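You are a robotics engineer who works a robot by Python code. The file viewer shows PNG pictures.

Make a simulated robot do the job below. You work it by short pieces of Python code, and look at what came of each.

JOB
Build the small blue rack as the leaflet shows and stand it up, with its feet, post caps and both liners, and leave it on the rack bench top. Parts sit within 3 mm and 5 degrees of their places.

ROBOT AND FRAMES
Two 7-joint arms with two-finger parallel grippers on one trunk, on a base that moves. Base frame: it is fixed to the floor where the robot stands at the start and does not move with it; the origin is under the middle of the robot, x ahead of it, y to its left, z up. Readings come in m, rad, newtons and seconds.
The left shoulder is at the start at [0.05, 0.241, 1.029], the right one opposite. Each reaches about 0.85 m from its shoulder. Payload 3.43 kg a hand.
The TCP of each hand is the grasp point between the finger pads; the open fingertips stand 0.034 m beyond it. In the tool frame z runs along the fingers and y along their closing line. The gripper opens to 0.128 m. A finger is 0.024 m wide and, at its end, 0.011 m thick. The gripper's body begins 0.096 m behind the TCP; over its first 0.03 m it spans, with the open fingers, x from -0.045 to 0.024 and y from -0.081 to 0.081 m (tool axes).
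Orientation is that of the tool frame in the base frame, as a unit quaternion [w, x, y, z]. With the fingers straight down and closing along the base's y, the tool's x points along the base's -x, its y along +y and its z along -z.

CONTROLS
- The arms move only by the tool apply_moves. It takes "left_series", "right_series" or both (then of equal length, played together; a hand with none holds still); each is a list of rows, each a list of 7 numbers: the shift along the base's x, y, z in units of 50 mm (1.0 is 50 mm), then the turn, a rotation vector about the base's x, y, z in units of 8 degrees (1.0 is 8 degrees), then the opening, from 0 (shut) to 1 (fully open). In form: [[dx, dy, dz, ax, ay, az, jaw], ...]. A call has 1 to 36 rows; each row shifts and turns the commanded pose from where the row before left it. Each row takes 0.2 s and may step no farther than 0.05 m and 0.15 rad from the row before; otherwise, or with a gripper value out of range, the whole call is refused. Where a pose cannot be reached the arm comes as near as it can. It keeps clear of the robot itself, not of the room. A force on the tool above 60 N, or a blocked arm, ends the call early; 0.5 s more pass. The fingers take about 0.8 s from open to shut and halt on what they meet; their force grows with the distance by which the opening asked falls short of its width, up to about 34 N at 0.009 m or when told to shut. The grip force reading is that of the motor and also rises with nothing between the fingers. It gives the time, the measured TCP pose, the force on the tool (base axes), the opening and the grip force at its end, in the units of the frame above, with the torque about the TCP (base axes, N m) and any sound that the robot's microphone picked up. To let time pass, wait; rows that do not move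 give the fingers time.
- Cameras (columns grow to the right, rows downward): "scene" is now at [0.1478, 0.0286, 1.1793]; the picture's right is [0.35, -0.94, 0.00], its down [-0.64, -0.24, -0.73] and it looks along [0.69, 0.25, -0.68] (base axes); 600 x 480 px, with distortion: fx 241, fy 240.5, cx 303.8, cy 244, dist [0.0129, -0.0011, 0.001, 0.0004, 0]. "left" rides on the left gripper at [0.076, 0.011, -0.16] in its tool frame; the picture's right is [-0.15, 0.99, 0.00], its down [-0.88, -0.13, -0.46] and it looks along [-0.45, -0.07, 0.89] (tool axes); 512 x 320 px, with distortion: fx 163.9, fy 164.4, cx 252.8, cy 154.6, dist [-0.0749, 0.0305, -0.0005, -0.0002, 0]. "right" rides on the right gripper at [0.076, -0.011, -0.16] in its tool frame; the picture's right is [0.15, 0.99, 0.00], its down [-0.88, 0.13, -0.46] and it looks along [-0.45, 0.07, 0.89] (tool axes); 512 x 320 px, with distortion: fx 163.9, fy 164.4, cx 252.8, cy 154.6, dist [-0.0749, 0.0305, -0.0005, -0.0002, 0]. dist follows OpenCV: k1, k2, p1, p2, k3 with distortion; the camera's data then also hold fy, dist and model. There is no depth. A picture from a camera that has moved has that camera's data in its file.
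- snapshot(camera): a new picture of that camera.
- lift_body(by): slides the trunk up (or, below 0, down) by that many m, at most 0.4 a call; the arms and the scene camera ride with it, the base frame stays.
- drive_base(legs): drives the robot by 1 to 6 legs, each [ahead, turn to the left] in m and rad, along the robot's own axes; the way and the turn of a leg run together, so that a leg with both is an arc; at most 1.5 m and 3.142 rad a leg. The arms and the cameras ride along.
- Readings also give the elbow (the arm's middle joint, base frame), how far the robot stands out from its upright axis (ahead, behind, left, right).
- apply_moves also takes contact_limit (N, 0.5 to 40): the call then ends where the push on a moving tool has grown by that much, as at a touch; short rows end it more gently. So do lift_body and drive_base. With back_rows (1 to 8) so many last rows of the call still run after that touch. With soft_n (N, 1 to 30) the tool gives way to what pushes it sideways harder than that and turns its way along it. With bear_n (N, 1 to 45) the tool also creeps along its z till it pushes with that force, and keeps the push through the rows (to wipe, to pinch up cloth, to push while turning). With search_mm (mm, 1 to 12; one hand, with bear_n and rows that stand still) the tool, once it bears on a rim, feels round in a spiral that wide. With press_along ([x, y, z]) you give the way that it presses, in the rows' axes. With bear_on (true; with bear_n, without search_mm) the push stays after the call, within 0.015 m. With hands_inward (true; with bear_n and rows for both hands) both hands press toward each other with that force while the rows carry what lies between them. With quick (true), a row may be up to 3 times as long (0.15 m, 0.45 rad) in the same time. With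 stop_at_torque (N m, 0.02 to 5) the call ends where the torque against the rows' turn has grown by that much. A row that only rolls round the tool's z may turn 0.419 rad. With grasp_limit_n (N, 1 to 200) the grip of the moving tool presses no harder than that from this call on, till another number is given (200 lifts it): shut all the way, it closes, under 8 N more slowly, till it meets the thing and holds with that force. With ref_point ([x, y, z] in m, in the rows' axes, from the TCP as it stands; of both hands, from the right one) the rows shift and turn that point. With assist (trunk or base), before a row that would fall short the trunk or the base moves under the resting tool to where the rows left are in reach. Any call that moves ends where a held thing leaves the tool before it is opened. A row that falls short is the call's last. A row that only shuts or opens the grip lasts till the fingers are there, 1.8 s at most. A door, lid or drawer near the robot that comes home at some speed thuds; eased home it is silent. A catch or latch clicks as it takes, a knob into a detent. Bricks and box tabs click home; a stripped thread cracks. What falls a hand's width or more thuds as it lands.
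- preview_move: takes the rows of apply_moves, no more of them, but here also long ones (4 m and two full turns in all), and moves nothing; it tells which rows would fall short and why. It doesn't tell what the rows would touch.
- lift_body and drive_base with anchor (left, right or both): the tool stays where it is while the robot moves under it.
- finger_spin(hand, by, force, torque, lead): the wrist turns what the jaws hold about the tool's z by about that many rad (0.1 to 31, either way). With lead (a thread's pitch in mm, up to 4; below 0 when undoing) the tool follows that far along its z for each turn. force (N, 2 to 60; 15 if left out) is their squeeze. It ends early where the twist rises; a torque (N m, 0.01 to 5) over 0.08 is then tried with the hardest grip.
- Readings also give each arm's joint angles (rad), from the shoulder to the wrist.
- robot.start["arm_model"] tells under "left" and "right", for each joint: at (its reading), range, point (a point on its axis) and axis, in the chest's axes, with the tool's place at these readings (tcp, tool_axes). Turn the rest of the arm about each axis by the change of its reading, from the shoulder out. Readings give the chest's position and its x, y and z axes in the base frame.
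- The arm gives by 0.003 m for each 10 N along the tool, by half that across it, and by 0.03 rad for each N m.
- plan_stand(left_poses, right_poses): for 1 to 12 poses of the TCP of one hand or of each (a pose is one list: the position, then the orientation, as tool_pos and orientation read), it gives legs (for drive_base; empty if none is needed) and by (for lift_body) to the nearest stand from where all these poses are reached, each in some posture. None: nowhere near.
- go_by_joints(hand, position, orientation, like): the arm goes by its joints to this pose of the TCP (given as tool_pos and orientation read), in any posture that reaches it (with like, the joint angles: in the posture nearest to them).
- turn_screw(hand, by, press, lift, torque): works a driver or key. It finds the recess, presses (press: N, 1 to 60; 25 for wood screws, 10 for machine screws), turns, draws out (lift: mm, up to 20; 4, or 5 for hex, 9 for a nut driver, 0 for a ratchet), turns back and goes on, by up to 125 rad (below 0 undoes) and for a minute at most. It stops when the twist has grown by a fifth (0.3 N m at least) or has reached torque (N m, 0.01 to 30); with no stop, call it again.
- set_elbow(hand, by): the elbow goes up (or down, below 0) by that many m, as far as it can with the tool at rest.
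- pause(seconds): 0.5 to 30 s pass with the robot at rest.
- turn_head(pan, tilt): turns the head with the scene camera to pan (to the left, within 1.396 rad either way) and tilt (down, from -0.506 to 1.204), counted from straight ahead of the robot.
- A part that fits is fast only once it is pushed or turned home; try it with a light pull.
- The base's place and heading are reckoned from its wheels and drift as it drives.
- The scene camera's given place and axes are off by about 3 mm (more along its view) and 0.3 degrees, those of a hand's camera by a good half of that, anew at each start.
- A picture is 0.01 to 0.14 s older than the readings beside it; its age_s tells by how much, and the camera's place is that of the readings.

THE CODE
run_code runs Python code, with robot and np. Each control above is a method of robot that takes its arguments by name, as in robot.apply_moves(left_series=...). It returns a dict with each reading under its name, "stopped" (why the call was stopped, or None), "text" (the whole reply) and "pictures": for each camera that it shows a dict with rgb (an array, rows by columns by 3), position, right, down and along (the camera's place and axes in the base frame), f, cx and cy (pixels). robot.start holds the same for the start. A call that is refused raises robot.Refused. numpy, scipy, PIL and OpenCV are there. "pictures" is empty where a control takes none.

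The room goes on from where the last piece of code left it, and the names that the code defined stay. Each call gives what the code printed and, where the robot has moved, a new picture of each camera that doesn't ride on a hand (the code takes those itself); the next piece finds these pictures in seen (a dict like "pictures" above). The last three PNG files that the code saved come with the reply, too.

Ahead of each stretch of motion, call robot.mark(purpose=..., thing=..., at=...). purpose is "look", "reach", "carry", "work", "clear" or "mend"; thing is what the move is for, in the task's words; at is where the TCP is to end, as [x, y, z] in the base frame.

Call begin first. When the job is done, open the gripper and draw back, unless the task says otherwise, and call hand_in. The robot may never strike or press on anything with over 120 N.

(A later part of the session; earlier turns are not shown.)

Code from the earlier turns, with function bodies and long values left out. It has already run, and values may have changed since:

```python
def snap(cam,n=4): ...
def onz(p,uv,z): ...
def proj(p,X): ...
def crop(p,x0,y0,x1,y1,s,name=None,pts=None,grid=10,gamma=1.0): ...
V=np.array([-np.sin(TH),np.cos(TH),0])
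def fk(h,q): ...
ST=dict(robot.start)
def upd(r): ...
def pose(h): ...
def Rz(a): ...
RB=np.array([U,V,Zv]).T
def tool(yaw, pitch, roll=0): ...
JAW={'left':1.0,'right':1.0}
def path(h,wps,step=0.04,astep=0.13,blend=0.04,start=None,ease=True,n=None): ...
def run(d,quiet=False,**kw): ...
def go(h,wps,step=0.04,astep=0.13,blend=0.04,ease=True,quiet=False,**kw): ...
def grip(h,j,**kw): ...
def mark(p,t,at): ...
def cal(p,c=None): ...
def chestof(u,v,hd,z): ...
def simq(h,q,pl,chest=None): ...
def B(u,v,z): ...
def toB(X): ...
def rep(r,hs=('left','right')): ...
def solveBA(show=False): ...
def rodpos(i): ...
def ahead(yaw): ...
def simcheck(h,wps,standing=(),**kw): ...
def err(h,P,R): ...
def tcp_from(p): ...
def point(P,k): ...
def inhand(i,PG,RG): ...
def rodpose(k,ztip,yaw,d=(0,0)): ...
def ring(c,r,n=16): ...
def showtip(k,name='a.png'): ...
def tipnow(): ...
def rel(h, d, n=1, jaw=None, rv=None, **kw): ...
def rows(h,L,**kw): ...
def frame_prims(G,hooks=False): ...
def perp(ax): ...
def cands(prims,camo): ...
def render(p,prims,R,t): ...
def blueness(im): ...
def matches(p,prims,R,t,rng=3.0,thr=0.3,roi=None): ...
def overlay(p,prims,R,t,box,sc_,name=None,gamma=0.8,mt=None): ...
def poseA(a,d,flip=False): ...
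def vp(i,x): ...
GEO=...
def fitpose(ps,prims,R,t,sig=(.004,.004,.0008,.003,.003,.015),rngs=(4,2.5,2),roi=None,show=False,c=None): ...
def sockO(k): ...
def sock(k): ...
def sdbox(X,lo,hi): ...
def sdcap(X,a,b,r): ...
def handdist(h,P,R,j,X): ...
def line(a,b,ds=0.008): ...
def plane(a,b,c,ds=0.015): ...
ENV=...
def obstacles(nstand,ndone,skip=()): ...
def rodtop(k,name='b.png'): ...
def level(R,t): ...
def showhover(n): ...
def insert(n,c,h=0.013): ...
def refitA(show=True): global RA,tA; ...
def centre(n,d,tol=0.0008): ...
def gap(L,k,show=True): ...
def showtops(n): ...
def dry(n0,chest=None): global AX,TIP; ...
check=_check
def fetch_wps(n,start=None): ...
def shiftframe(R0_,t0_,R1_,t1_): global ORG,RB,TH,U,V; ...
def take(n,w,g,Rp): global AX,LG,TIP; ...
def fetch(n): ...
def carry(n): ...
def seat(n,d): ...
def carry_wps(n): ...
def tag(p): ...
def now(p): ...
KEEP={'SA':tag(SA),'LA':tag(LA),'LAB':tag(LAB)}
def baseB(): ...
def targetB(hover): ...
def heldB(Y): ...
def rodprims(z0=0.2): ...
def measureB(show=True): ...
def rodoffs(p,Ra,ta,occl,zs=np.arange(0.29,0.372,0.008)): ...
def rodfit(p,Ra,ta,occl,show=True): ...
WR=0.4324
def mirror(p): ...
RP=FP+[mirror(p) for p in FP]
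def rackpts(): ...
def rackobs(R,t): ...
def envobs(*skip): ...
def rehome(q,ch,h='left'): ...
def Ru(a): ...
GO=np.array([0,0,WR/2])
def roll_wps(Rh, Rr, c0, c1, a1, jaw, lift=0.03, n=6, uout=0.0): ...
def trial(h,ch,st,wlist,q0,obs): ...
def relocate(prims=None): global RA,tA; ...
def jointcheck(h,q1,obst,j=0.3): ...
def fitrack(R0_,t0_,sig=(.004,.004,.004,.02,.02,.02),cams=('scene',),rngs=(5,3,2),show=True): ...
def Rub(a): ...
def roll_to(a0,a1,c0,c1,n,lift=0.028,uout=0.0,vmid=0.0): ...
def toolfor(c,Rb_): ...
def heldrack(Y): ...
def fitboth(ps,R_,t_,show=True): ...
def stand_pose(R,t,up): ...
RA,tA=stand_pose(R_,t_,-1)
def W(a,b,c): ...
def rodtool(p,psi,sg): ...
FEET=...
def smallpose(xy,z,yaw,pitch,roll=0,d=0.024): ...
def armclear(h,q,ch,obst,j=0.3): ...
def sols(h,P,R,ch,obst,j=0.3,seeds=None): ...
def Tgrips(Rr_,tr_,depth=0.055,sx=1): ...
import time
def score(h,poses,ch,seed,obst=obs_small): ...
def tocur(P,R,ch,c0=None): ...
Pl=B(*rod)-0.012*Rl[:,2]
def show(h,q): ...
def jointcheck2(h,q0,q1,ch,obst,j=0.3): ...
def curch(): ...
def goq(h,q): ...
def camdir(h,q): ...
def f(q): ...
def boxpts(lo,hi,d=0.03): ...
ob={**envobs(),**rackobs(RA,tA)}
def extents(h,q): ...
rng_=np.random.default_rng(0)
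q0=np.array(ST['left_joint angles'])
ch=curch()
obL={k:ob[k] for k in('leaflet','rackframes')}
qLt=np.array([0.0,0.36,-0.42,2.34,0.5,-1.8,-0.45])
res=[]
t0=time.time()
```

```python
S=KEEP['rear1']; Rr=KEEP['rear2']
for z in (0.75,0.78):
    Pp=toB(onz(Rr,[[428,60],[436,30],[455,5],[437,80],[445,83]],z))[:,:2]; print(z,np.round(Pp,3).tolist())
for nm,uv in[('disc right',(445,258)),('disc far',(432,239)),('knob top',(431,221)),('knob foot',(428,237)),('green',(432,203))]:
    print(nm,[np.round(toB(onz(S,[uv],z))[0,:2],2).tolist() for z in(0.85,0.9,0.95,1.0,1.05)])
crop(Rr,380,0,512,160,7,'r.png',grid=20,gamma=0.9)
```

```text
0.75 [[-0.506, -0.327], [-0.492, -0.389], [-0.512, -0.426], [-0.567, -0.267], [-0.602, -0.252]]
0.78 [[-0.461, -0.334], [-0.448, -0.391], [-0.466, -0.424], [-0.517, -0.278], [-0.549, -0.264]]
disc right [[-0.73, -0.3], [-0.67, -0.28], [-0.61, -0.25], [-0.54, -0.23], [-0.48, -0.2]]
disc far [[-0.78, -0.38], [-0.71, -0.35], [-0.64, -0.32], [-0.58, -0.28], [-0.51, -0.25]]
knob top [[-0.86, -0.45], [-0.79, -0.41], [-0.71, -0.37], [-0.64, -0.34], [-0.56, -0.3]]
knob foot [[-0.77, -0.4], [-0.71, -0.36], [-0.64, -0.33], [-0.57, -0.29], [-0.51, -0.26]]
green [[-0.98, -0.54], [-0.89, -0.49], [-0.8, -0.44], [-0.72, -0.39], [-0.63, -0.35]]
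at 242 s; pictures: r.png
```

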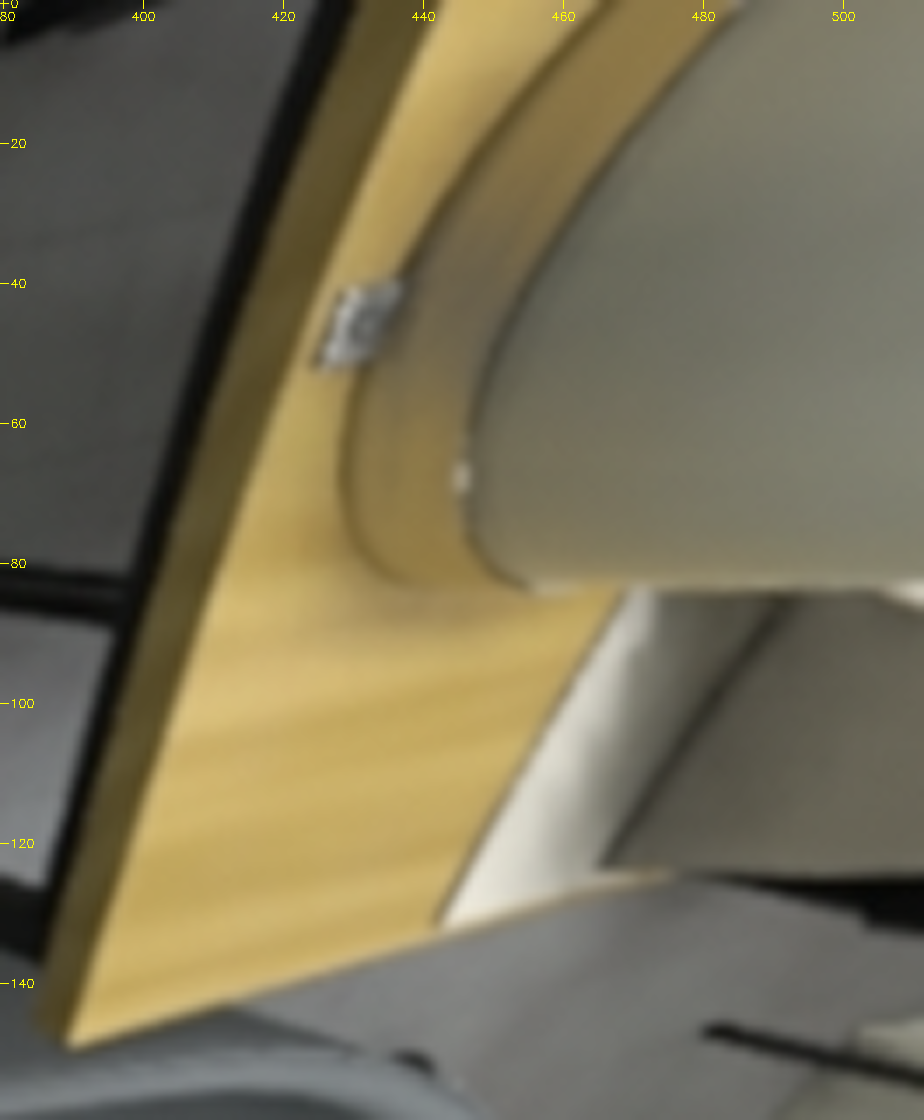

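```python
ENV['rear']=np.vstack([boxpts([-0.8,-0.62,0.72],[-0.465,-0.05,0.76]),boxpts([-0.75,-0.48,0.76],[-0.50,-0.24,0.96]),boxpts([-0.8,-0.46,0.96],[-0.55,-0.28,1.09]),boxpts([-0.8,-0.05,0.4],[-0.42,0.45,0.88],0.05)])
ob={**envobs(),**rackobs(RA,tA)}
S1=(-0.125,-0.411,15); ch1=chestof(*S1,1.21)
mark('mend','rack rod that popped',Pl)
r=upd(robot.set_elbow(hand='right',by=0.13)); rep(r,('right',))
qm=np.array([0.54,0.88,-0.94,2.39,0.85,-1.79,0.27])
goq('left',qm); goq('left',qLt)
u0,v0,h0=baseB(); br=np.degrees(np.arctan2(S1[1]-v0,S1[0]-u0)); dist=np.hypot(S1[1]-v0,S1[0]-u0); print(br,dist)
def drivecheck(states):
    for h in('left','right'):
        print(h,min((armclear(h,ST[h+'_joint angles'],chestof(u,v,hd,ST['chest position'][2]),ob,JAW[h]),np.round([u,v,hd],2).tolist()) for u,v,hd in states))
def legstates(legs,n=10):
    u,v,hd=baseB(); out=[]
    for d,a in legs:
        for i in range(n):
            m=np.radians(hd)+a/n/2; u+=d/n*np.cos(m); v+=d/n*np.sin(m); hd+=np.degrees(a/n); out.append((u,v,hd))
    return out
legs=[[0,float(np.radians(br-h0))],[float(dist),0],[0,float(np.radians(15-br))]]
drivecheck(legstates(legs))
```

```text
right B [ 0.0309 -0.3182  0.9665] F [0.8 0.7 0.7] T [-0.03  0.02  0.03] w 0.03 g 0.0 elb [-0.18 -0.45  1.28] q [ 1.92  0.8  -2.03  2.05  1.86 -1.44 -0.81]
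t 243.2 chest z 1.2106 ['stops so far: 1']
left B [0.2717 0.0203 0.8645] F [-0.1 -0.8  0.8] T [-0.02 -0.   -0.02] w 0.0386 g 0.1 elb [0.33 0.32 1.04] q [ 0.56  0.88 -0.95  2.39  0.86 -1.79  0.27]
t 246.8 chest z 1.2103 ['stops so far: 1']
left B [ 0.2269 -0.0527  0.8463] F [0.1 0.8 0.1] T [0.03 0.   0.  ] w 0.0386 g 0.1 elb [0.18 0.29 0.92] q [ 0.02  0.39 -0.44  2.34  0.52 -1.79 -0.42]
t 248.5 chest z 1.2098 ['stops so far: 1']
-93.15654050633991 0.4776246434178203
left ((67, 'rackframes', 'upper'), [-0.1, 0.02, -93.16])
right ((-2, 'rackframes', 'wrist'), [-0.13, -0.41, 15.0])
at 248 s; pictures: scene
```

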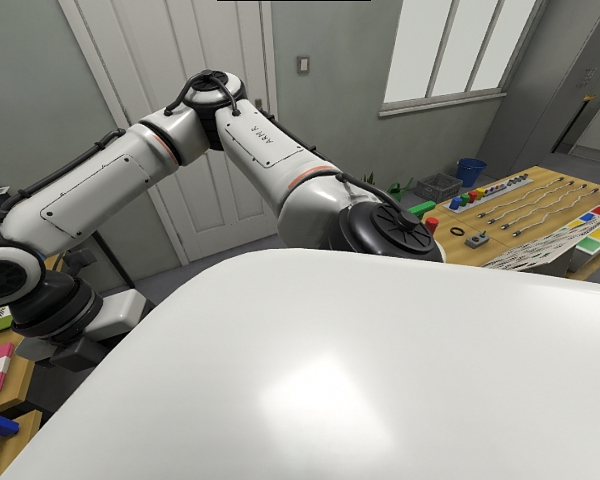

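```python
legs=[[0,float(np.radians(br-h0)*1.02)],[float(dist),0],[0,float(np.radians(-3-br))]]
drivecheck(legstates(legs))
mark('mend','rack rod that popped',Pl)
r=upd(robot.turn_head(pan=0.25,tilt=0.62))
r=upd(robot.drive_base(legs=legs[:1])); print(r['stopped'],baseB())
u0,v0,h0=baseB(); legs=[[float(np.hypot(S1[1]-v0,S1[0]-u0)),0],[0,float(np.radians(-3-h0))]]; print(legstates(legs)[-1]); drivecheck(legstates(legs))
```

```text
left ((69, 'rackframes', 'body'), [-0.1, 0.07, -45.69])
right ((108, 'rear', 'upper'), [-0.13, -0.32, -94.21])
None (np.float64(-0.0997), np.float64(0.0658), np.float64(-92.04))
(np.float64(-0.11669661966457794), np.float64(-0.41136815161950796), np.float64(-3.0000000000000284))
left ((65, 'rackframes', 'upper'), [-0.1, 0.02, -92.04])
right ((91, 'rackframes', 'body'), [-0.12, -0.41, -3.0])
at 253 s; pictures: scene
```

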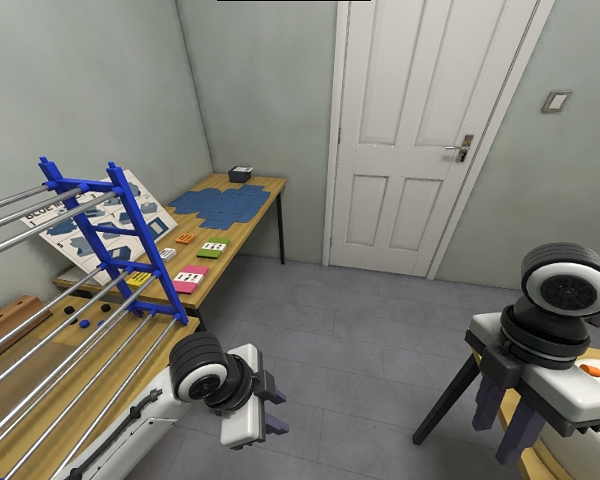

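```python
KEEP['aisle']=tag(cal(snap('scene',3)))
r=upd(robot.drive_base(legs=legs)); print(r['stopped'],baseB(),ST['stands out'])
S=relocate(); print(W(0,0,0),W(0,0,WR))
overlay(S,RP,RA,tA,(150,60,600,480),2.4,'o.png')
```

```text
None (np.float64(-0.1166), np.float64(-0.4182), np.float64(-3.92)) [0.449, 0.28, 0.417, 0.519]
fit n [759] rms 0.64 [  5.3 -13.2  -1.4   0.9   0.  -11.2] sd [0.3 0.1 0.2 0.4 0.6 0.9]
drift [  5.4 -13.1   0. ] deg -0.64
base (np.float64(-0.1229), np.float64(-0.4116), np.float64(-3.28))
[ 0.4647 -0.5008  0.9355] [ 0.4638 -0.0684  0.9355]
at 260 s; pictures: scene, o.png
```

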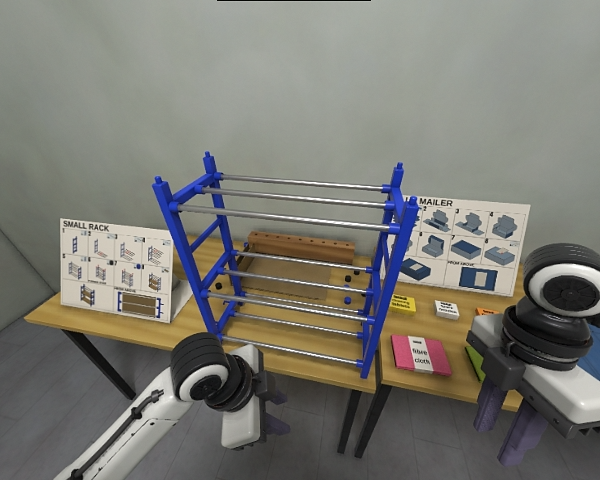

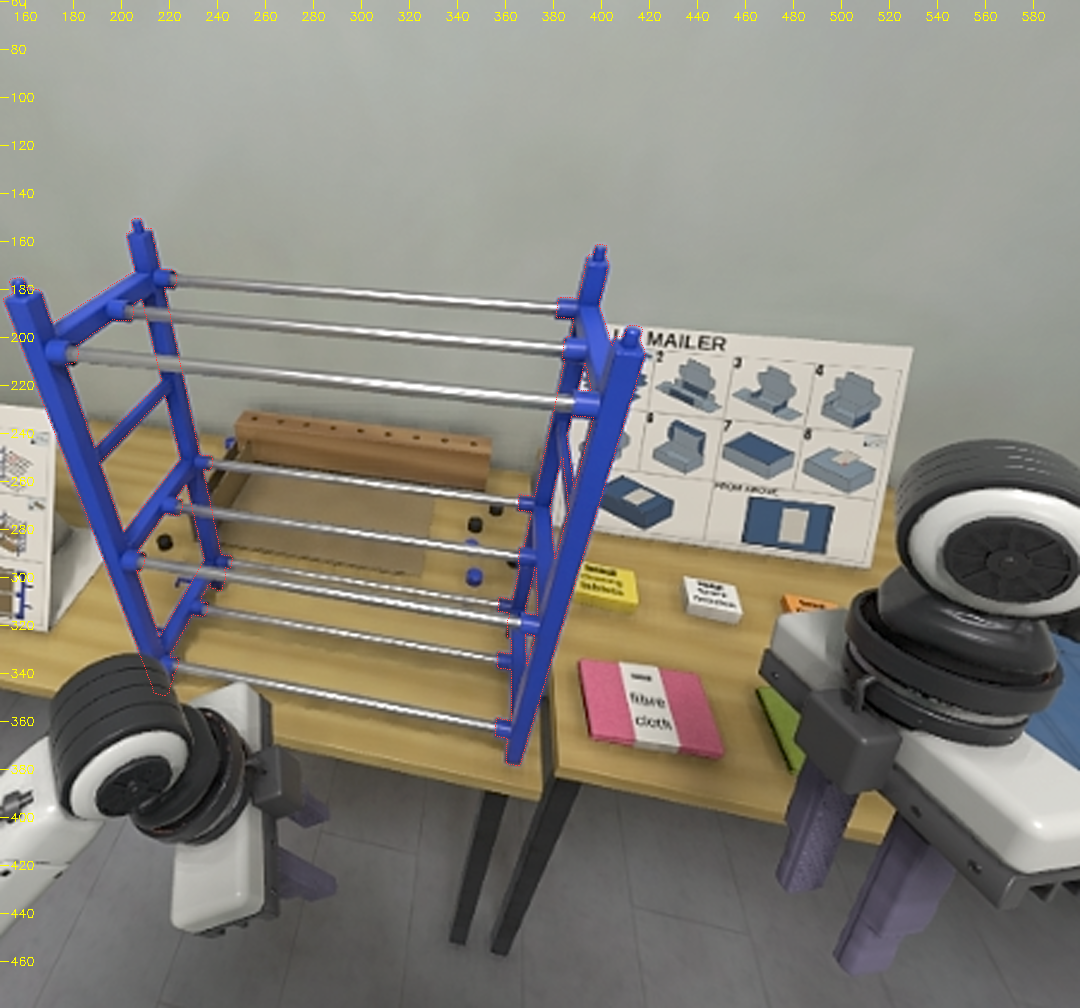

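```python
ob={**envobs(),**rackobs(RA,tA)}; A0=W(0,0,0)
Rb=tool(65,45,0); cs=np.array([[x,y,0.034] for x in(-.012,.012) for y in(-.011,.011)])@Rb.T; lead=cs[np.argmax(cs@V)]
Pb=B(*(A0+[0.003,-0.004,0]))-lead; print(toB(Pb))
wpR=[(Pb-0.05*V+[0,0,0.01],Rb,0),(Pb,Rb,0)]; cR=check('right',wpR,ob)
for psi,c in[(0,0.12),(10,0.14),(20,0.12)]:
    Rl=rodtool(45,psi,1); Pl=B(*W(0,0,c))-0.014*Rl[:,2]; pre=Pl-0.11*Rl[:,2]
    wpL=[(pre,Rl,0.24),(Pl,Rl,0.24)]; cL=check('left',wpL,ob); print(np.round(check.o[-1][2][[3,5]],2))
```

```text
[ 0.4639 -0.5389  0.951 ]
rows 12 err 0.0000 q [ 1.54  0.7  -1.82  1.43  2.13 -0.65 -0.79] dq 0.09 {'rackrods': ('fing', 29, 11), 'rackframes': ('fing', 0, 11)}
rows 11 err 0.0000 q [ 0.85  0.28 -1.03  1.79  0.18 -1.61 -0.49] dq 0.18 {'rackrods': ('fing', 9, 9), 'rackframes': ('body', 57, 10)}
[[ 0.18 -0.12  1.02]
 [ 0.29 -0.38  1.11]]
rows 11 err 0.0000 q [ 0.62  0.32 -0.73  1.89  0.21 -1.45 -0.76] dq 0.12 {'rackrods': ('fing', 9, 10)}
[[ 0.13 -0.1   0.97]
 [ 0.29 -0.32  1.11]]
rows 11 err 0.0000 q [ 0.55  0.31 -0.62  1.88  0.35 -1.31 -0.9 ] dq 0.12 {'rackrods': ('fing', 9, 10)}
[[ 0.12 -0.1   0.96]
 [ 0.3  -0.3   1.1 ]]
at 260 s; pictures: none, as the robot has not moved
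```

```python
Rl=rodtool(45,10,1); Pl=B(*W(0,0,0.14))-0.014*Rl[:,2]; pre=Pl-0.11*Rl[:,2]
wpL=[(pre,Rl,0.24),(Pl,Rl,0.24)]; wpR=[(Pb-0.05*V+[0,0,0.01],Rb,0),(Pb-0.003*V,Rb,0)]
mark('mend','rack rod that popped',Pl)
r=run({'left':path('left',wpL,n=13),'right':path('right',wpR,n=13)})
ps=[cal(snap(c,4)) for c in('scene','left','right')]
for p,n in zip(ps[1:],('l.png','r.png')):
    Rf,tf=fitpose(p,RP,RA,tA,sig=(.003,.003,.003,.003,.003,.005),rngs=(4,2.5,2),show=True,c=RA@GO+tA)
    overlay(p,RP,Rf,tf,(100,30,420,230),3.6,n)
    print(p['cam'],np.round(toB(tf)-A0,4))
```

```text
left B [ 0.4549 -0.3561  0.945 ] F [-0.4  1.5  0.5] T [-0.02  0.01  0.02] w 0.0314 g 0.0 elb [ 0.13 -0.1   0.97] q [ 0.62  0.32 -0.73  1.89  0.21 -1.46 -0.76]
right B [ 0.4637 -0.5416  0.9526] F [-0.8 -0.5 -0.4] T [0.02 0.   0.03] w 0.0 g 24.8 elb [ 0.15 -0.85  1.2 ] q [ 1.56  0.7  -1.84  1.42  2.17 -0.64 -0.82]
t 263.2 chest z 1.2098 ['stops so far: 1']
fit n [84] rms 0.96 [-0.3 -0.9 -1.4 -0.6 -1.5  2.6] sd [1.  0.5 0.9 2.4 1.8 4.5]
left [ 0.0003 -0.0009 -0.0012]
fit n [293] rms 0.60 [ 0.6  3.3 -0.1 -0.  -0.4 -1.4] sd [0.2 0.2 0.3 1.  1.2 1. ]
right [ 0.0003  0.0033 -0.0001]
at 263 s; pictures: scene, l.png, r.png
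```

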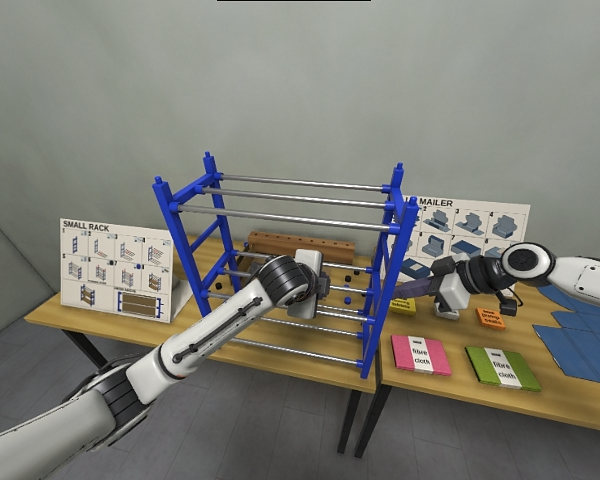

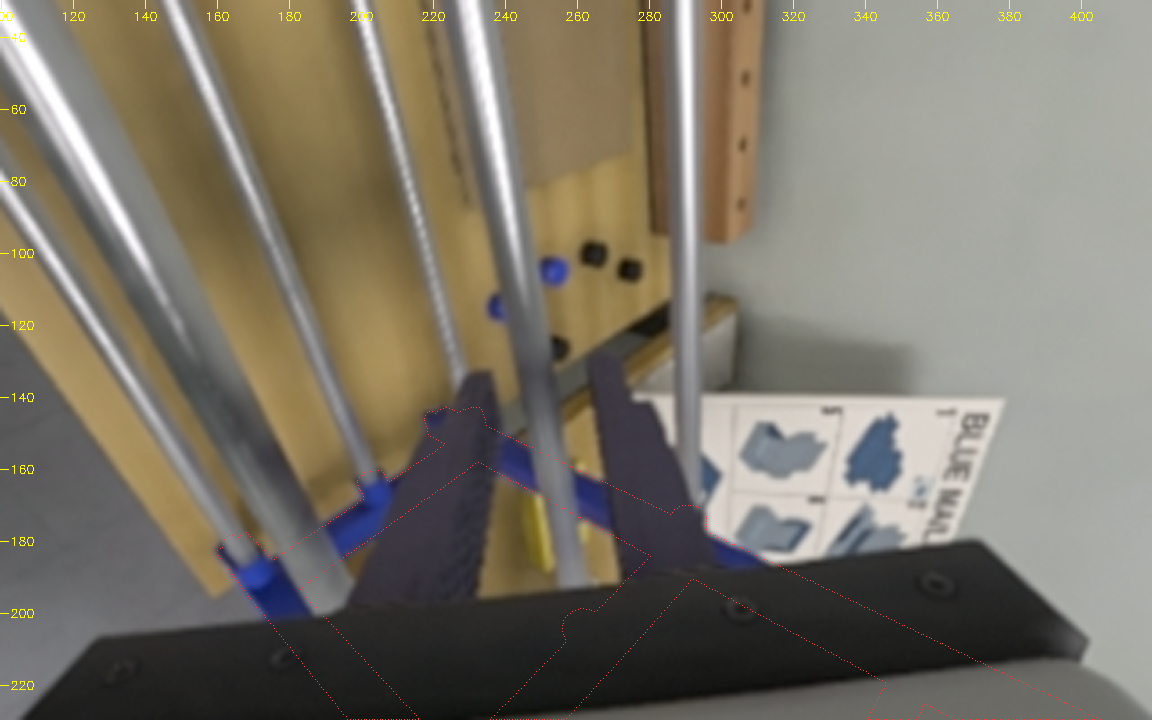

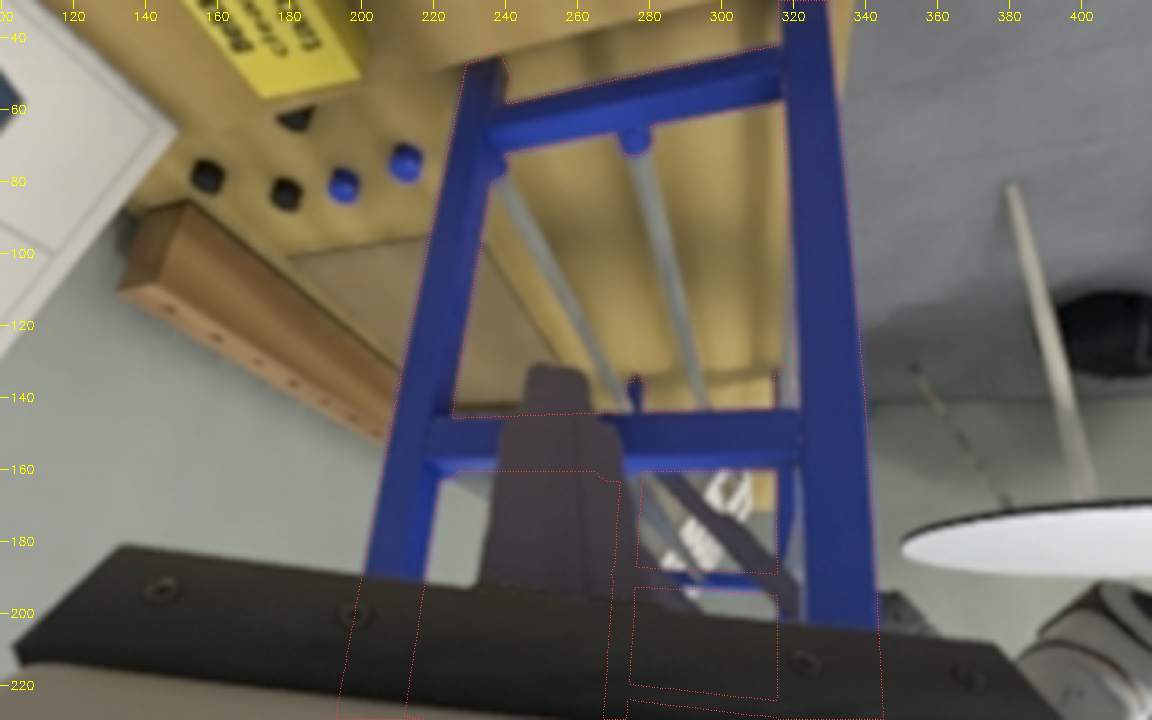

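```python
P,R=pose('right'); cs=np.array([[x,y,0.034] for x in(-.012,.012) for y in(-.011,.011)])@R.T+P; o=(cs-tf)@Rf; print(np.round(o*1000,1))
gap=-o[:,2].max(); print(gap)
mark('mend','rack rod that popped',pose('left')[0])
d=RB@np.array([0,gap-0.001,0])/0.05
r=upd(robot.apply_moves(right_series=[[*map(float,d/2),0,0,0,0]]*2+[[0,0,0,0,0,0,0]],left_series=[[0,0,0,0,0,0,0.13]]*3)); JAW['left']=0.13; rep(r)
r=grip('left',0,grasp_limit_n=20)
r=rows('left',[(0,0,0)]*3,bear_n=14,press_along=[float(x) for x in -V]); rep(r,('right',))
```

```text
[[ 22.5  -1.7 -19.3]
 [  2.6  -1.7  -9.9]
 [ 15.2  15.3 -34.6]
 [ -4.7  15.3 -25.2]]
0.009899307571597581
left B [ 0.4548 -0.3564  0.9451] F [0.4 0.7 0.2] T [-0.03 -0.02  0.  ] w 0.0166 g 0.1 elb [ 0.13 -0.1   0.97] q [ 0.62  0.32 -0.73  1.89  0.21 -1.46 -0.76]
right B [ 0.4639 -0.5328  0.9513] F [ 0.3 -1.8  0.6] T [-0.03 -0.03 -0.04] w 0.0 g 25.4 elb [ 0.16 -0.85  1.2 ] q [ 1.56  0.69 -1.84  1.43  2.15 -0.63 -0.79]
t 263.8 chest z 1.2098 ['stops so far: 1']
left B [ 0.4548 -0.3562  0.9452] F [-0.4  0.1 -0.4] T [-0.02 -0.   -0.03] w 0.0107 g 17.2 elb [ 0.13 -0.1   0.97] q [ 0.62  0.32 -0.73  1.89  0.21 -1.46 -0.76]
t 264.7 chest z 1.2098 ['stops so far: 1']
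left B [ 0.4556 -0.362   0.9465] F [-1.8  9.7  2.9] T [ 0.   -0.02  0.03] w 0.0107 g 17.6 elb [ 0.13 -0.11  0.97] q [ 0.63  0.3  -0.74  1.88  0.19 -1.47 -0.76]
t 265.5 chest z 1.2098 ['heard: snap', 'stops so far: 1']
right B [ 0.4634 -0.5351  0.9511] F [ 0.3 -6.7 -0.4] T [-0.09 -0.03 -0.05] w 0.0 g 25.1 elb [ 0.15 -0.85  1.2 ] q [ 1.56  0.69 -1.85  1.43  2.15 -0.63 -0.78]
t 265.5 chest z 1.2098 ['heard: snap', 'stops so far: 1']
at 266 s; pictures: scene
```

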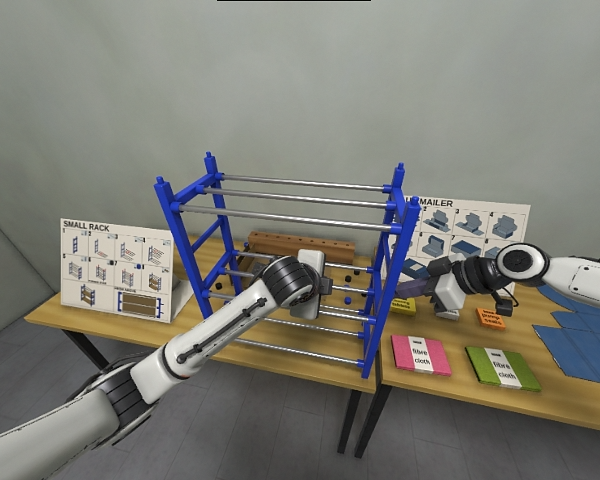

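```python
r=rows('left',[(0,0.002,0,0),(0,0,0,0.24)])
RA1,tA1,ps=fitrack(RA,tA,sig=(.004,.004,.001,.003,.003,.01),cams=('scene',),rngs=(4,2.5,2)); RA,tA=stand_pose(RA1,tA1,-1); print(W(0,0,0),W(0,0,WR))
ob={**envobs(),**rackobs(RA,tA)}
P,R=pose('left'); Pn=B(*W(-GEO['du'],0,0.14))-0.014*Rl[:,2]
wp=[(P-0.072*Rl[:,2],Rl,0.24),(Pn-0.055*Rl[:,2],Rl,0.24),(Pn,Rl,0.24)]
c,e=check('left',wp,ob,blend=0.015,step=0.03)
if c>3 and e<0.002:
    mark('mend','front rod of the middle tier',Pn); r=go('left',wp,blend=0.015,step=0.03)
    L=cal(snap('left',3)); crop(L,150,60,360,220,5,'l.png')
```

```text
left B [ 0.455  -0.3651  0.9459] F [ 0.1 -0.6 -0.6] T [-0.    0.02  0.02] w 0.0309 g 0.1 elb [ 0.13 -0.11  0.98] q [ 0.63  0.3  -0.74  1.87  0.2  -1.46 -0.76]
t 266.4 chest z 1.2098 ['stops so far: 1']
fit n [679] rms 0.61 [ 0.1  2.2 -1.2  0.7  0.6  1.5] sd [0.2 0.1 0.1 0.5 0.8 0.9]
[ 0.4651 -0.4986  0.9355] [ 0.4636 -0.0662  0.9355]
rows 9 err 0.0000 q [ 0.49  0.38 -0.79  2.18  0.12 -1.6  -0.66] dq 0.09 {'rackrods': ('fing', 6, 4)}
left B [ 0.3722 -0.3564  0.9462] F [-0.7  1.1 -0.6] T [ 0.04 -0.   -0.01] w 0.0309 g 0.1 elb [ 0.1  -0.08  0.96] q [ 0.5   0.38 -0.79  2.18  0.13 -1.6  -0.66]
t 268.6 chest z 1.2098 ['stops so far: 1']
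at 269 s; pictures: scene, l.png
```

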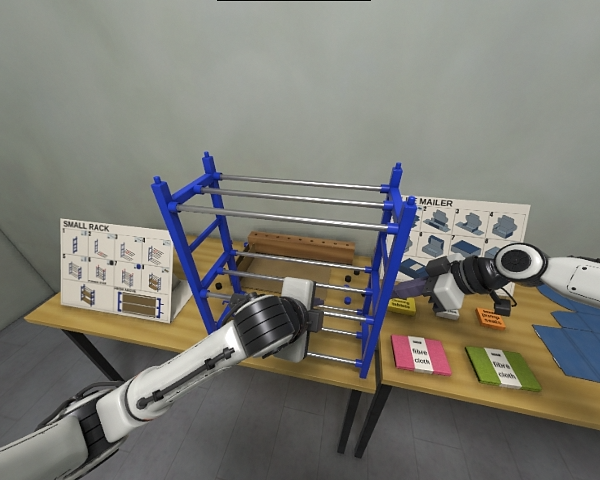

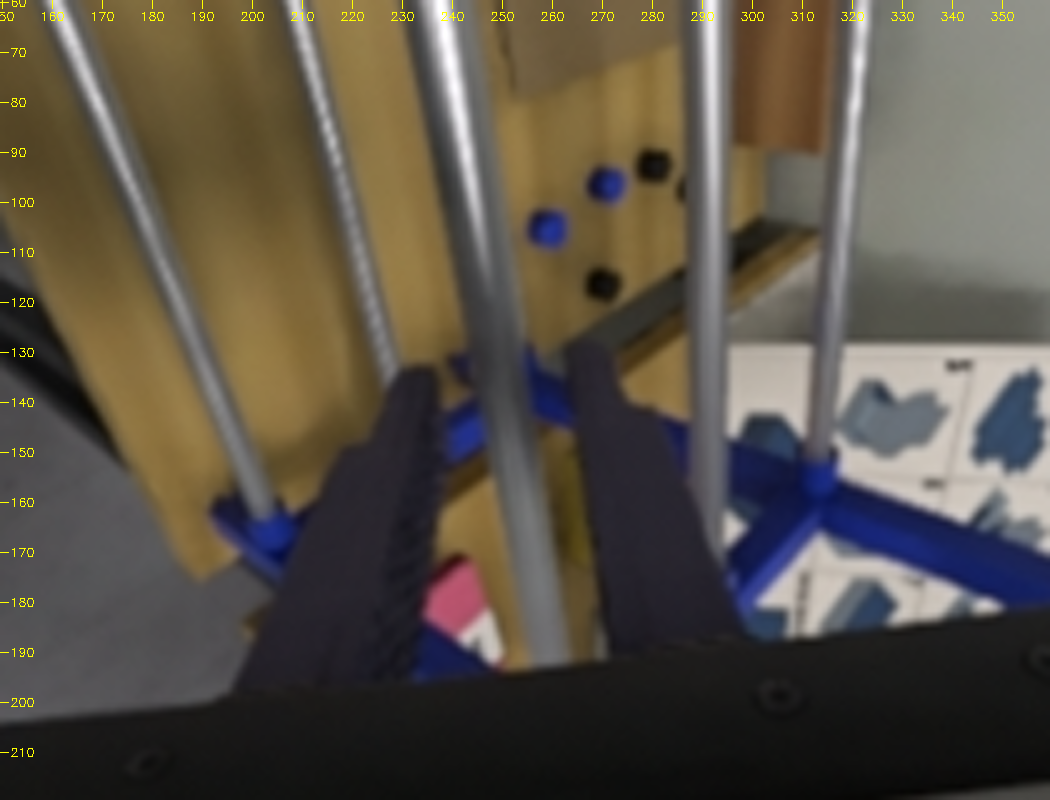

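```python
mark('mend','front rod of the middle tier',pose('left')[0])
d=[RB@np.array(x)/0.05 for x in[(-0.012,-0.003,0),(-0.03,0,0),(-0.03,0,0),(-0.012,0.004,0)]]
r=upd(robot.apply_moves(right_series=[[*map(float,x),0,0,0,0] for x in d],left_series=[[0,0,0,0,0,0,0.13]]*4)); JAW['left']=0.13; rep(r)
r=grip('left',0,grasp_limit_n=20)
r=rows('left',[(0,0,0)]*5,bear_n=14,press_along=[float(x) for x in -V]); rep(r,('right',))
```

```text
left B [ 0.3722 -0.3563  0.9465] F [ 0.1  0.7 -0.1] T [0.01 0.02 0.02] w 0.0165 g 0.1 elb [ 0.1  -0.08  0.96] q [ 0.49  0.38 -0.79  2.18  0.13 -1.6  -0.66]
right B [ 0.3775 -0.5297  0.9503] F [-0.3 -0.1 -0.5] T [-0.05 -0.03  0.02] w 0.0 g 25.5 elb [ 0.12 -0.89  1.22] q [ 1.68  0.86 -2.02  1.84  1.9  -0.45 -0.48]
t 269.8 chest z 1.2093 ['stops so far: 1']
left B [ 0.3719 -0.3562  0.946 ] F [-0.3  0.4 -0.5] T [ 0.14 -0.01  0.06] w 0.0112 g 17.4 elb [ 0.1  -0.08  0.96] q [ 0.49  0.38 -0.79  2.18  0.13 -1.6  -0.67]
t 271.0 chest z 1.2094 ['stops so far: 1']
left B [ 0.3726 -0.3613  0.9442] F [-1.7 11.1  0.5] T [0.05 0.05 0.01] w 0.0111 g 17.6 elb [ 0.1  -0.09  0.96] q [ 0.5   0.35 -0.8   2.16  0.11 -1.61 -0.66]
t 272.5 chest z 1.2094 ['stops so far: 1']
right B [ 0.3801 -0.5338  0.951 ] F [ 0.8 -9.8  1. ] T [-0.14 -0.03 -0.11] w 0.0 g 24.9 elb [ 0.12 -0.89  1.23] q [ 1.68  0.86 -2.01  1.83  1.91 -0.46 -0.48]
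t 272.5 chest z 1.2094 ['stops so far: 1']
at 273 s; pictures: scene
```

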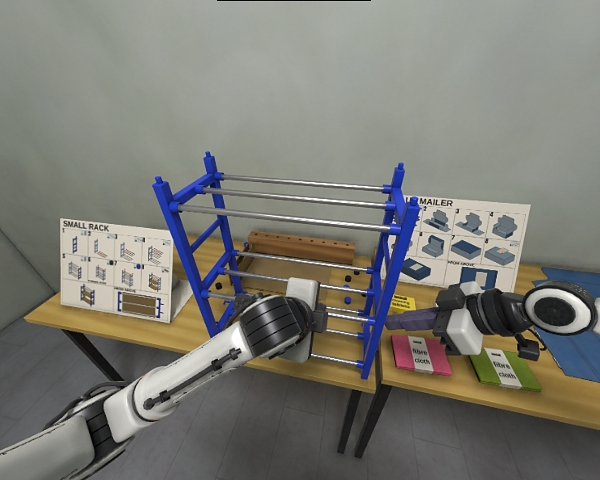

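```python
TG=(0.065,-0.36,15); chG=chestof(*TG,1.21)
P,R=pose('left')
wpL=[(P-0.075*R[:,2],R,0.24),(B(0.27,-0.2,0.95),tool(-5,52,55),0.3),(B(0.31,0.0,0.93),tool(8,58,10),0.33),(B(0.46,0.03,0.92),tool(10,60,0),0.33)]
check('left',wpL,ob); qa=check.last[0]; print(np.round(check.o[-1][2][[3,5]],2))
P2,R2=pose('right')
wpR=[(P2-0.04*V,R2,0.0),(B(0.52,-0.61,0.93),tool(60,58,0),0.33)]
check('right',wpR,ob); qb=check.last[0]; print(np.round(check.o[-1][2][[3,5]],2))
u0,v0,h0=baseB(); br=np.degrees(np.arctan2(TG[1]-v0,TG[0]-u0)); legs=[[0,float(np.radians(br-h0))],[float(np.hypot(TG[1]-v0,TG[0]-u0)),0]]; print(legs,br)
def anchorcheck(h,q,PR,states,z=None):
    best=(999,); z=z or ST['chest position'][2]
    for u,v,hd in states:
        ch_=chestof(u,v,hd,z); o=simq(h,q,[(PR[0],PR[1],0)],ch_); q=o[0][0]; best=min(best,armclear(h,q,ch_,ob)+(round(o[0][1],4),))
    print(h,best,np.round(q,2)); return q
qa=anchorcheck('left',qa,wpL[-1],legstates(legs)); qb=anchorcheck('right',qb,wpR[-1],legstates(legs))
```

```text
rows 20 err 0.0319 q [ 0.43  0.67  0.04  1.62  0.56 -1.55  0.2 ] dq 0.16 {'rackrods': ('fing', -5, 0), 'rackframes': ('body', -8, 17)}
[[0.07 0.01 1.  ]
 [0.34 0.01 1.12]]
rows 7 err 0.0001 q [ 1.58  0.55 -1.89  1.03  2.16 -0.89 -0.84] dq 0.18 {'rackrods': ('fing', 34, 0), 'rackframes': ('fing', 4, 0)}
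[[ 0.18 -0.82  1.21]
 [ 0.46 -0.72  1.13]]
[[0, 0.3252542593352001], [0.19485628037094418, 0]] 15.35569632856052
left (-1, 'rackframes', 'body', np.float64(0.0)) [ 0.28  0.52 -0.17  2.13  0.5  -1.73  0.33]
right (73, 'rackframes', 'fing', np.float64(0.0)) [ 1.82  1.78 -2.07  2.16  1.64 -0.88 -0.48]
at 273 s; pictures: none, as the robot has not moved
```

```python
JAW['left']=0.24
wpL=[(P-0.07*R[:,2],R,0.24),(B(0.30,-0.2,0.90),tool(-5,52,55),0.3),(B(0.32,0.04,0.88),tool(6,58,8),0.33),(B(0.46,0.055,0.92),tool(8,60,0),0.33)]
cL=check('left',wpL,ob); qa=check.last[0]
qa=anchorcheck('left',qa,wpL[-1],legstates(legs))
wpR=[(P2-0.04*V,R2,0.0),(B(0.53,-0.61,0.91),tool(55,58,0),0.33)]
cR=check('right',wpR,ob); qb=anchorcheck('right',check.last[0],wpR[-1],legstates(legs))
JAW['left']=0
if cL[0]>5 and cL[1]<0.002 and cR[1]<0.002:
    mark('clear','rack',P)
    r=rows('left',[(0,0.002,0,0),(0,0,0,0.24)])
    P,R=pose('left'); wpL[0]=(P-0.07*R[:,2],R,0.24); cL=check('left',wpL,ob)
    if cL[0]>3:
        mark('reach','black feet',wpL[-1][0]); pl=path('left',wpL); r=run({'left':pl,'right':path('right',wpR,n=len(pl))})
```

```text
rows 20 err 0.0000 q [ 0.43  0.69  0.09  1.56  0.6  -1.52  0.1 ] dq 0.17 {'leaflet': ('fing', 58, 19), 'rackrods': ('fing', 8, 0), 'rackframes': ('fing', 20, 10)}
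left (25, 'rackframes', 'body', np.float64(0.0)) [ 0.27  0.55 -0.1   2.09  0.57 -1.7   0.23]
rows 7 err 0.0001 q [ 1.55  0.52 -1.91  1.01  2.14 -0.82 -0.75] dq 0.19 {'rackrods': ('fing', 34, 0), 'rackframes': ('fing', 5, 0)}
right (71, 'rackframes', 'fing', np.float64(0.0)) [ 1.82  1.75 -2.15  2.15  1.54 -0.78 -0.35]
left B [ 0.3729 -0.3647  0.9468] F [ 0.1  0.5 -0.5] T [-0.03 -0.02 -0.01] w 0.0306 g 0.0 elb [ 0.1  -0.09  0.96] q [ 0.51  0.35 -0.8   2.16  0.12 -1.61 -0.66]
t 273.5 chest z 1.2094 ['stops so far: 1']
rows 20 err 0.0000 q [ 0.43  0.7   0.08  1.56  0.6  -1.52  0.1 ] dq 0.17 {'leaflet': ('fing', 58, 19), 'rackrods': ('fing', 8, 0), 'rackframes': ('fing', 20, 10)}
left B [0.4594 0.0579 0.9191] F [ 0.3 -0.5 -0.2] T [0. 0. 0.] w 0.0418 g 0.0 elb [0.07 0.01 1.  ] q [ 0.43  0.67  0.11  1.55  0.58 -1.53  0.07]
right B [ 0.5308 -0.6103  0.9114] F [-0.6  0.1  0.5] T [0.02 0.02 0.  ] w 0.0418 g 0.1 elb [ 0.19 -0.81  1.19] q [ 1.53  0.52 -1.87  1.    2.11 -0.83 -0.76]
t 278.0 chest z 1.2095 ['stops so far: 1']
at 278 s; pictures: scene
```

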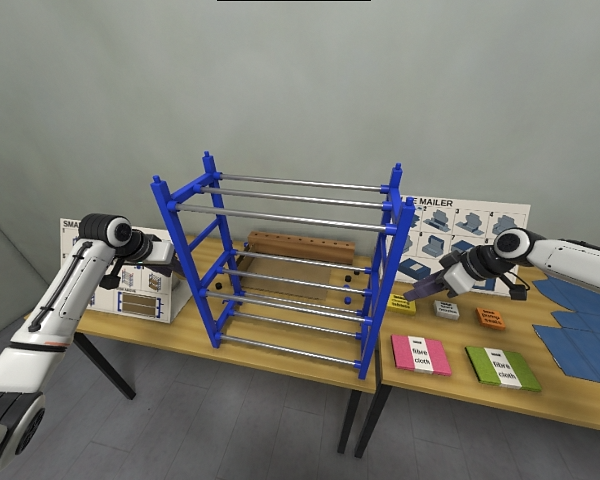

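```python
RA1,tA1,ps=fitrack(RA,tA,sig=(.004,.004,.001,.003,.003,.01),cams=('scene','left','right'),rngs=(4,2.5,2)); RA,tA=stand_pose(RA1,tA1,-1); print(W(0,0,0),W(0,0,WR))
KEEP['pre']=[tag(p) for p in ps]; ob={**envobs(),**rackobs(RA,tA)}
crop(ps[1],0,0,512,220,2.4,'l.png',grid=50); crop(ps[2],0,0,512,220,2.4,'r.png',grid=50)
mark('reach','black feet',pose('left')[0])
r=upd(robot.drive_base(legs=legs,anchor='both')); rep(r); print(baseB(),ST['stands out'])
```

```text
fit n [771, 200, 237] rms 0.78 [  0.8   3.1  -0.6   0.4  -2.5 -20.2] sd [0.1 0.1 0.1 0.3 0.5 0.3]
[ 0.4615 -0.4954  0.9355] [ 0.4687 -0.0631  0.9355]
left B [0.4681 0.0509 0.9174] F [-0.2  0.7  0.3] T [-0.   -0.01  0.02] w 0.0418 g 0.0 elb [0.11 0.05 0.95] q [ 0.28  0.51 -0.08  2.09  0.54 -1.73  0.21]
right B [ 0.5317 -0.616   0.9109] F [-0.3  0.2 -0.5] T [ 0.03  0.02 -0.02] w 0.0418 g 0.1 elb [ 0.22 -0.89  1.19] q [ 1.7   1.76 -2.03  2.15  1.56 -0.78 -0.37]
t 285.3 chest z 1.2051 ['stops so far: 1']
(np.float64(0.0708), np.float64(-0.3612), np.float64(14.77)) [0.522, 0.28, 0.458, 0.61]
at 285 s; pictures: scene, l.png, r.png
```

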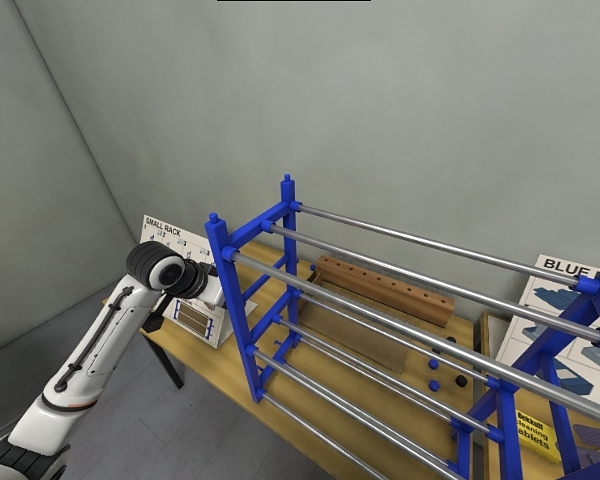

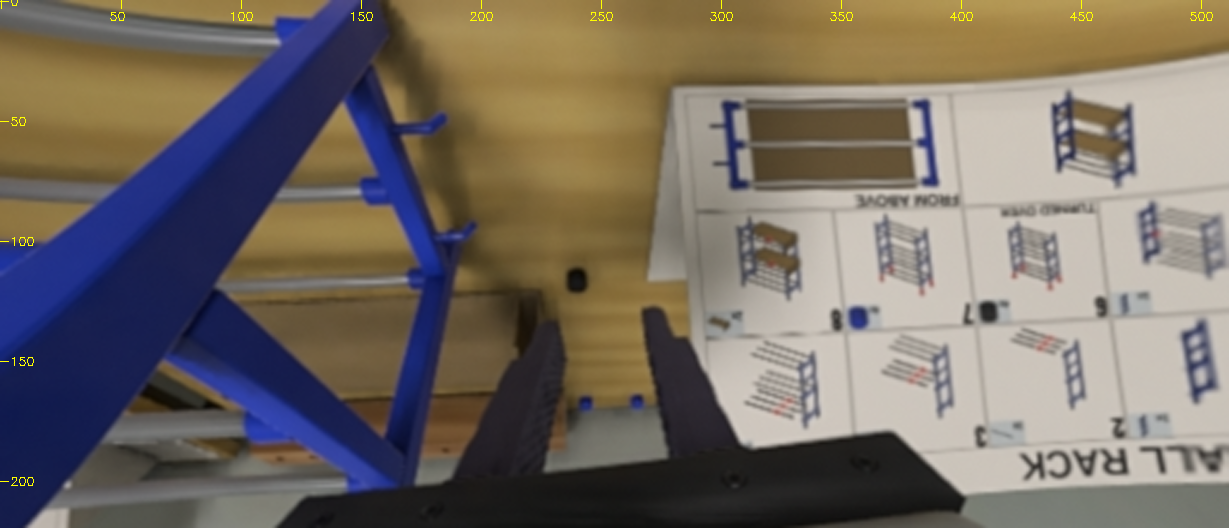

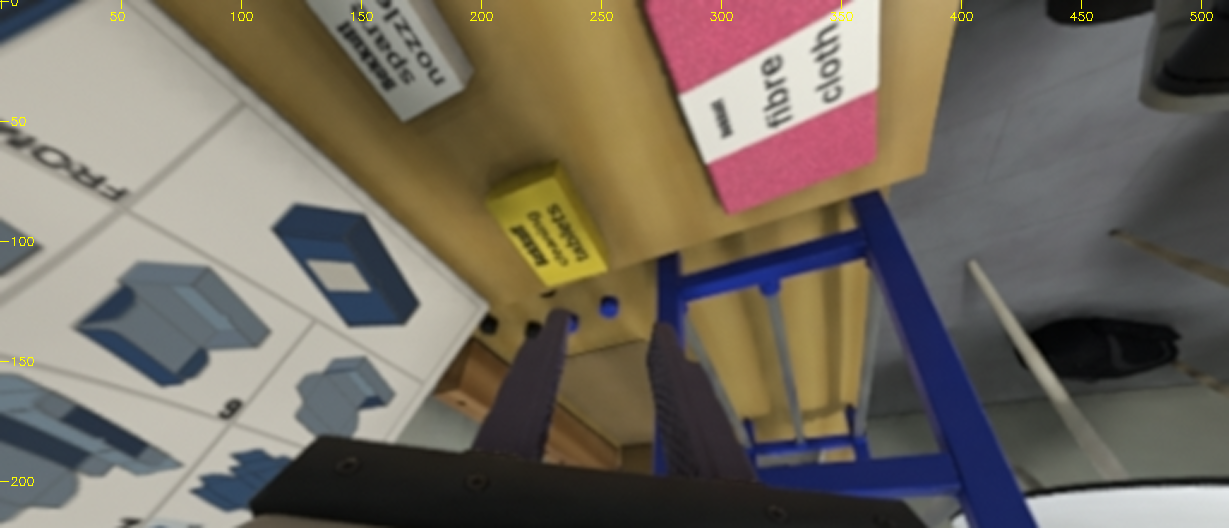

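```python
r=upd(robot.turn_head(pan=-0.15,tilt=0.6))
def relocate2(cams=('scene','left','right'),sig=(.02,.02,.0003,.001,.001,.04),rngs=(8,5,3,2)):
    global RA,tA,ob
    Ra0,ta0=RA.copy(),tA.copy(); ps=[cal(snap(c,5)) for c in cams]
    R_,t_=fitpose(ps,RP,RA,tA,sig=sig,rngs=rngs,show=True,c=RA@GO+tA)
    Rd=R_@RA.T; Rd=Rz(np.degrees(np.arctan2(Rd[1,0]-Rd[0,1],Rd[0,0]+Rd[1,1]))); RA=Rd@RA; c=R_@GO+t_; tA=c-RA@GO; tA[2]=ta0[2]
    shiftframe(Ra0,ta0,RA,tA); print('base',baseB()); ob={**envobs(),**rackobs(RA,tA)}; return ps
ps=relocate2(); S,L,Rr=ps; KEEP['tg']=[tag(p) for p in ps]
E=ENV['bench2']; E=E[E[:,2]>0.775]
p0=now(KEEP['pre'][0]); crop(p0,330,170,560,400,5,'s.png',pts=proj(p0,np.array([B(*x) for x in E[::5]])),grid=20)
crop(Rr,0,0,400,220,3,'r.png',pts=proj(Rr,np.array([B(*FEET[k],0.707) for k in FEET if k!='f0'])),grid=20)
crop(L,150,40,350,200,6,'l.png',pts=proj(L,np.array([B(*FEET['f0'],0.707),B(0.427,0.118,0.7),B(0.582,0.118,0.965),B(0.62,0.118,0.7)])),grid=20)
```

```text
fit n [770, 194, 250] rms 0.84 [ 2.3 -5.5 -0.7  0.4 -1.4 -5.7] sd [0.1 0.1 0.1 0.3 0.3 0.3]
drift [ 1.1 -5.4  0. ] deg -0.32
base (np.float64(0.0688), np.float64(-0.358), np.float64(15.1))
at 287 s; pictures: scene, s.png, r.png, l.png
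```

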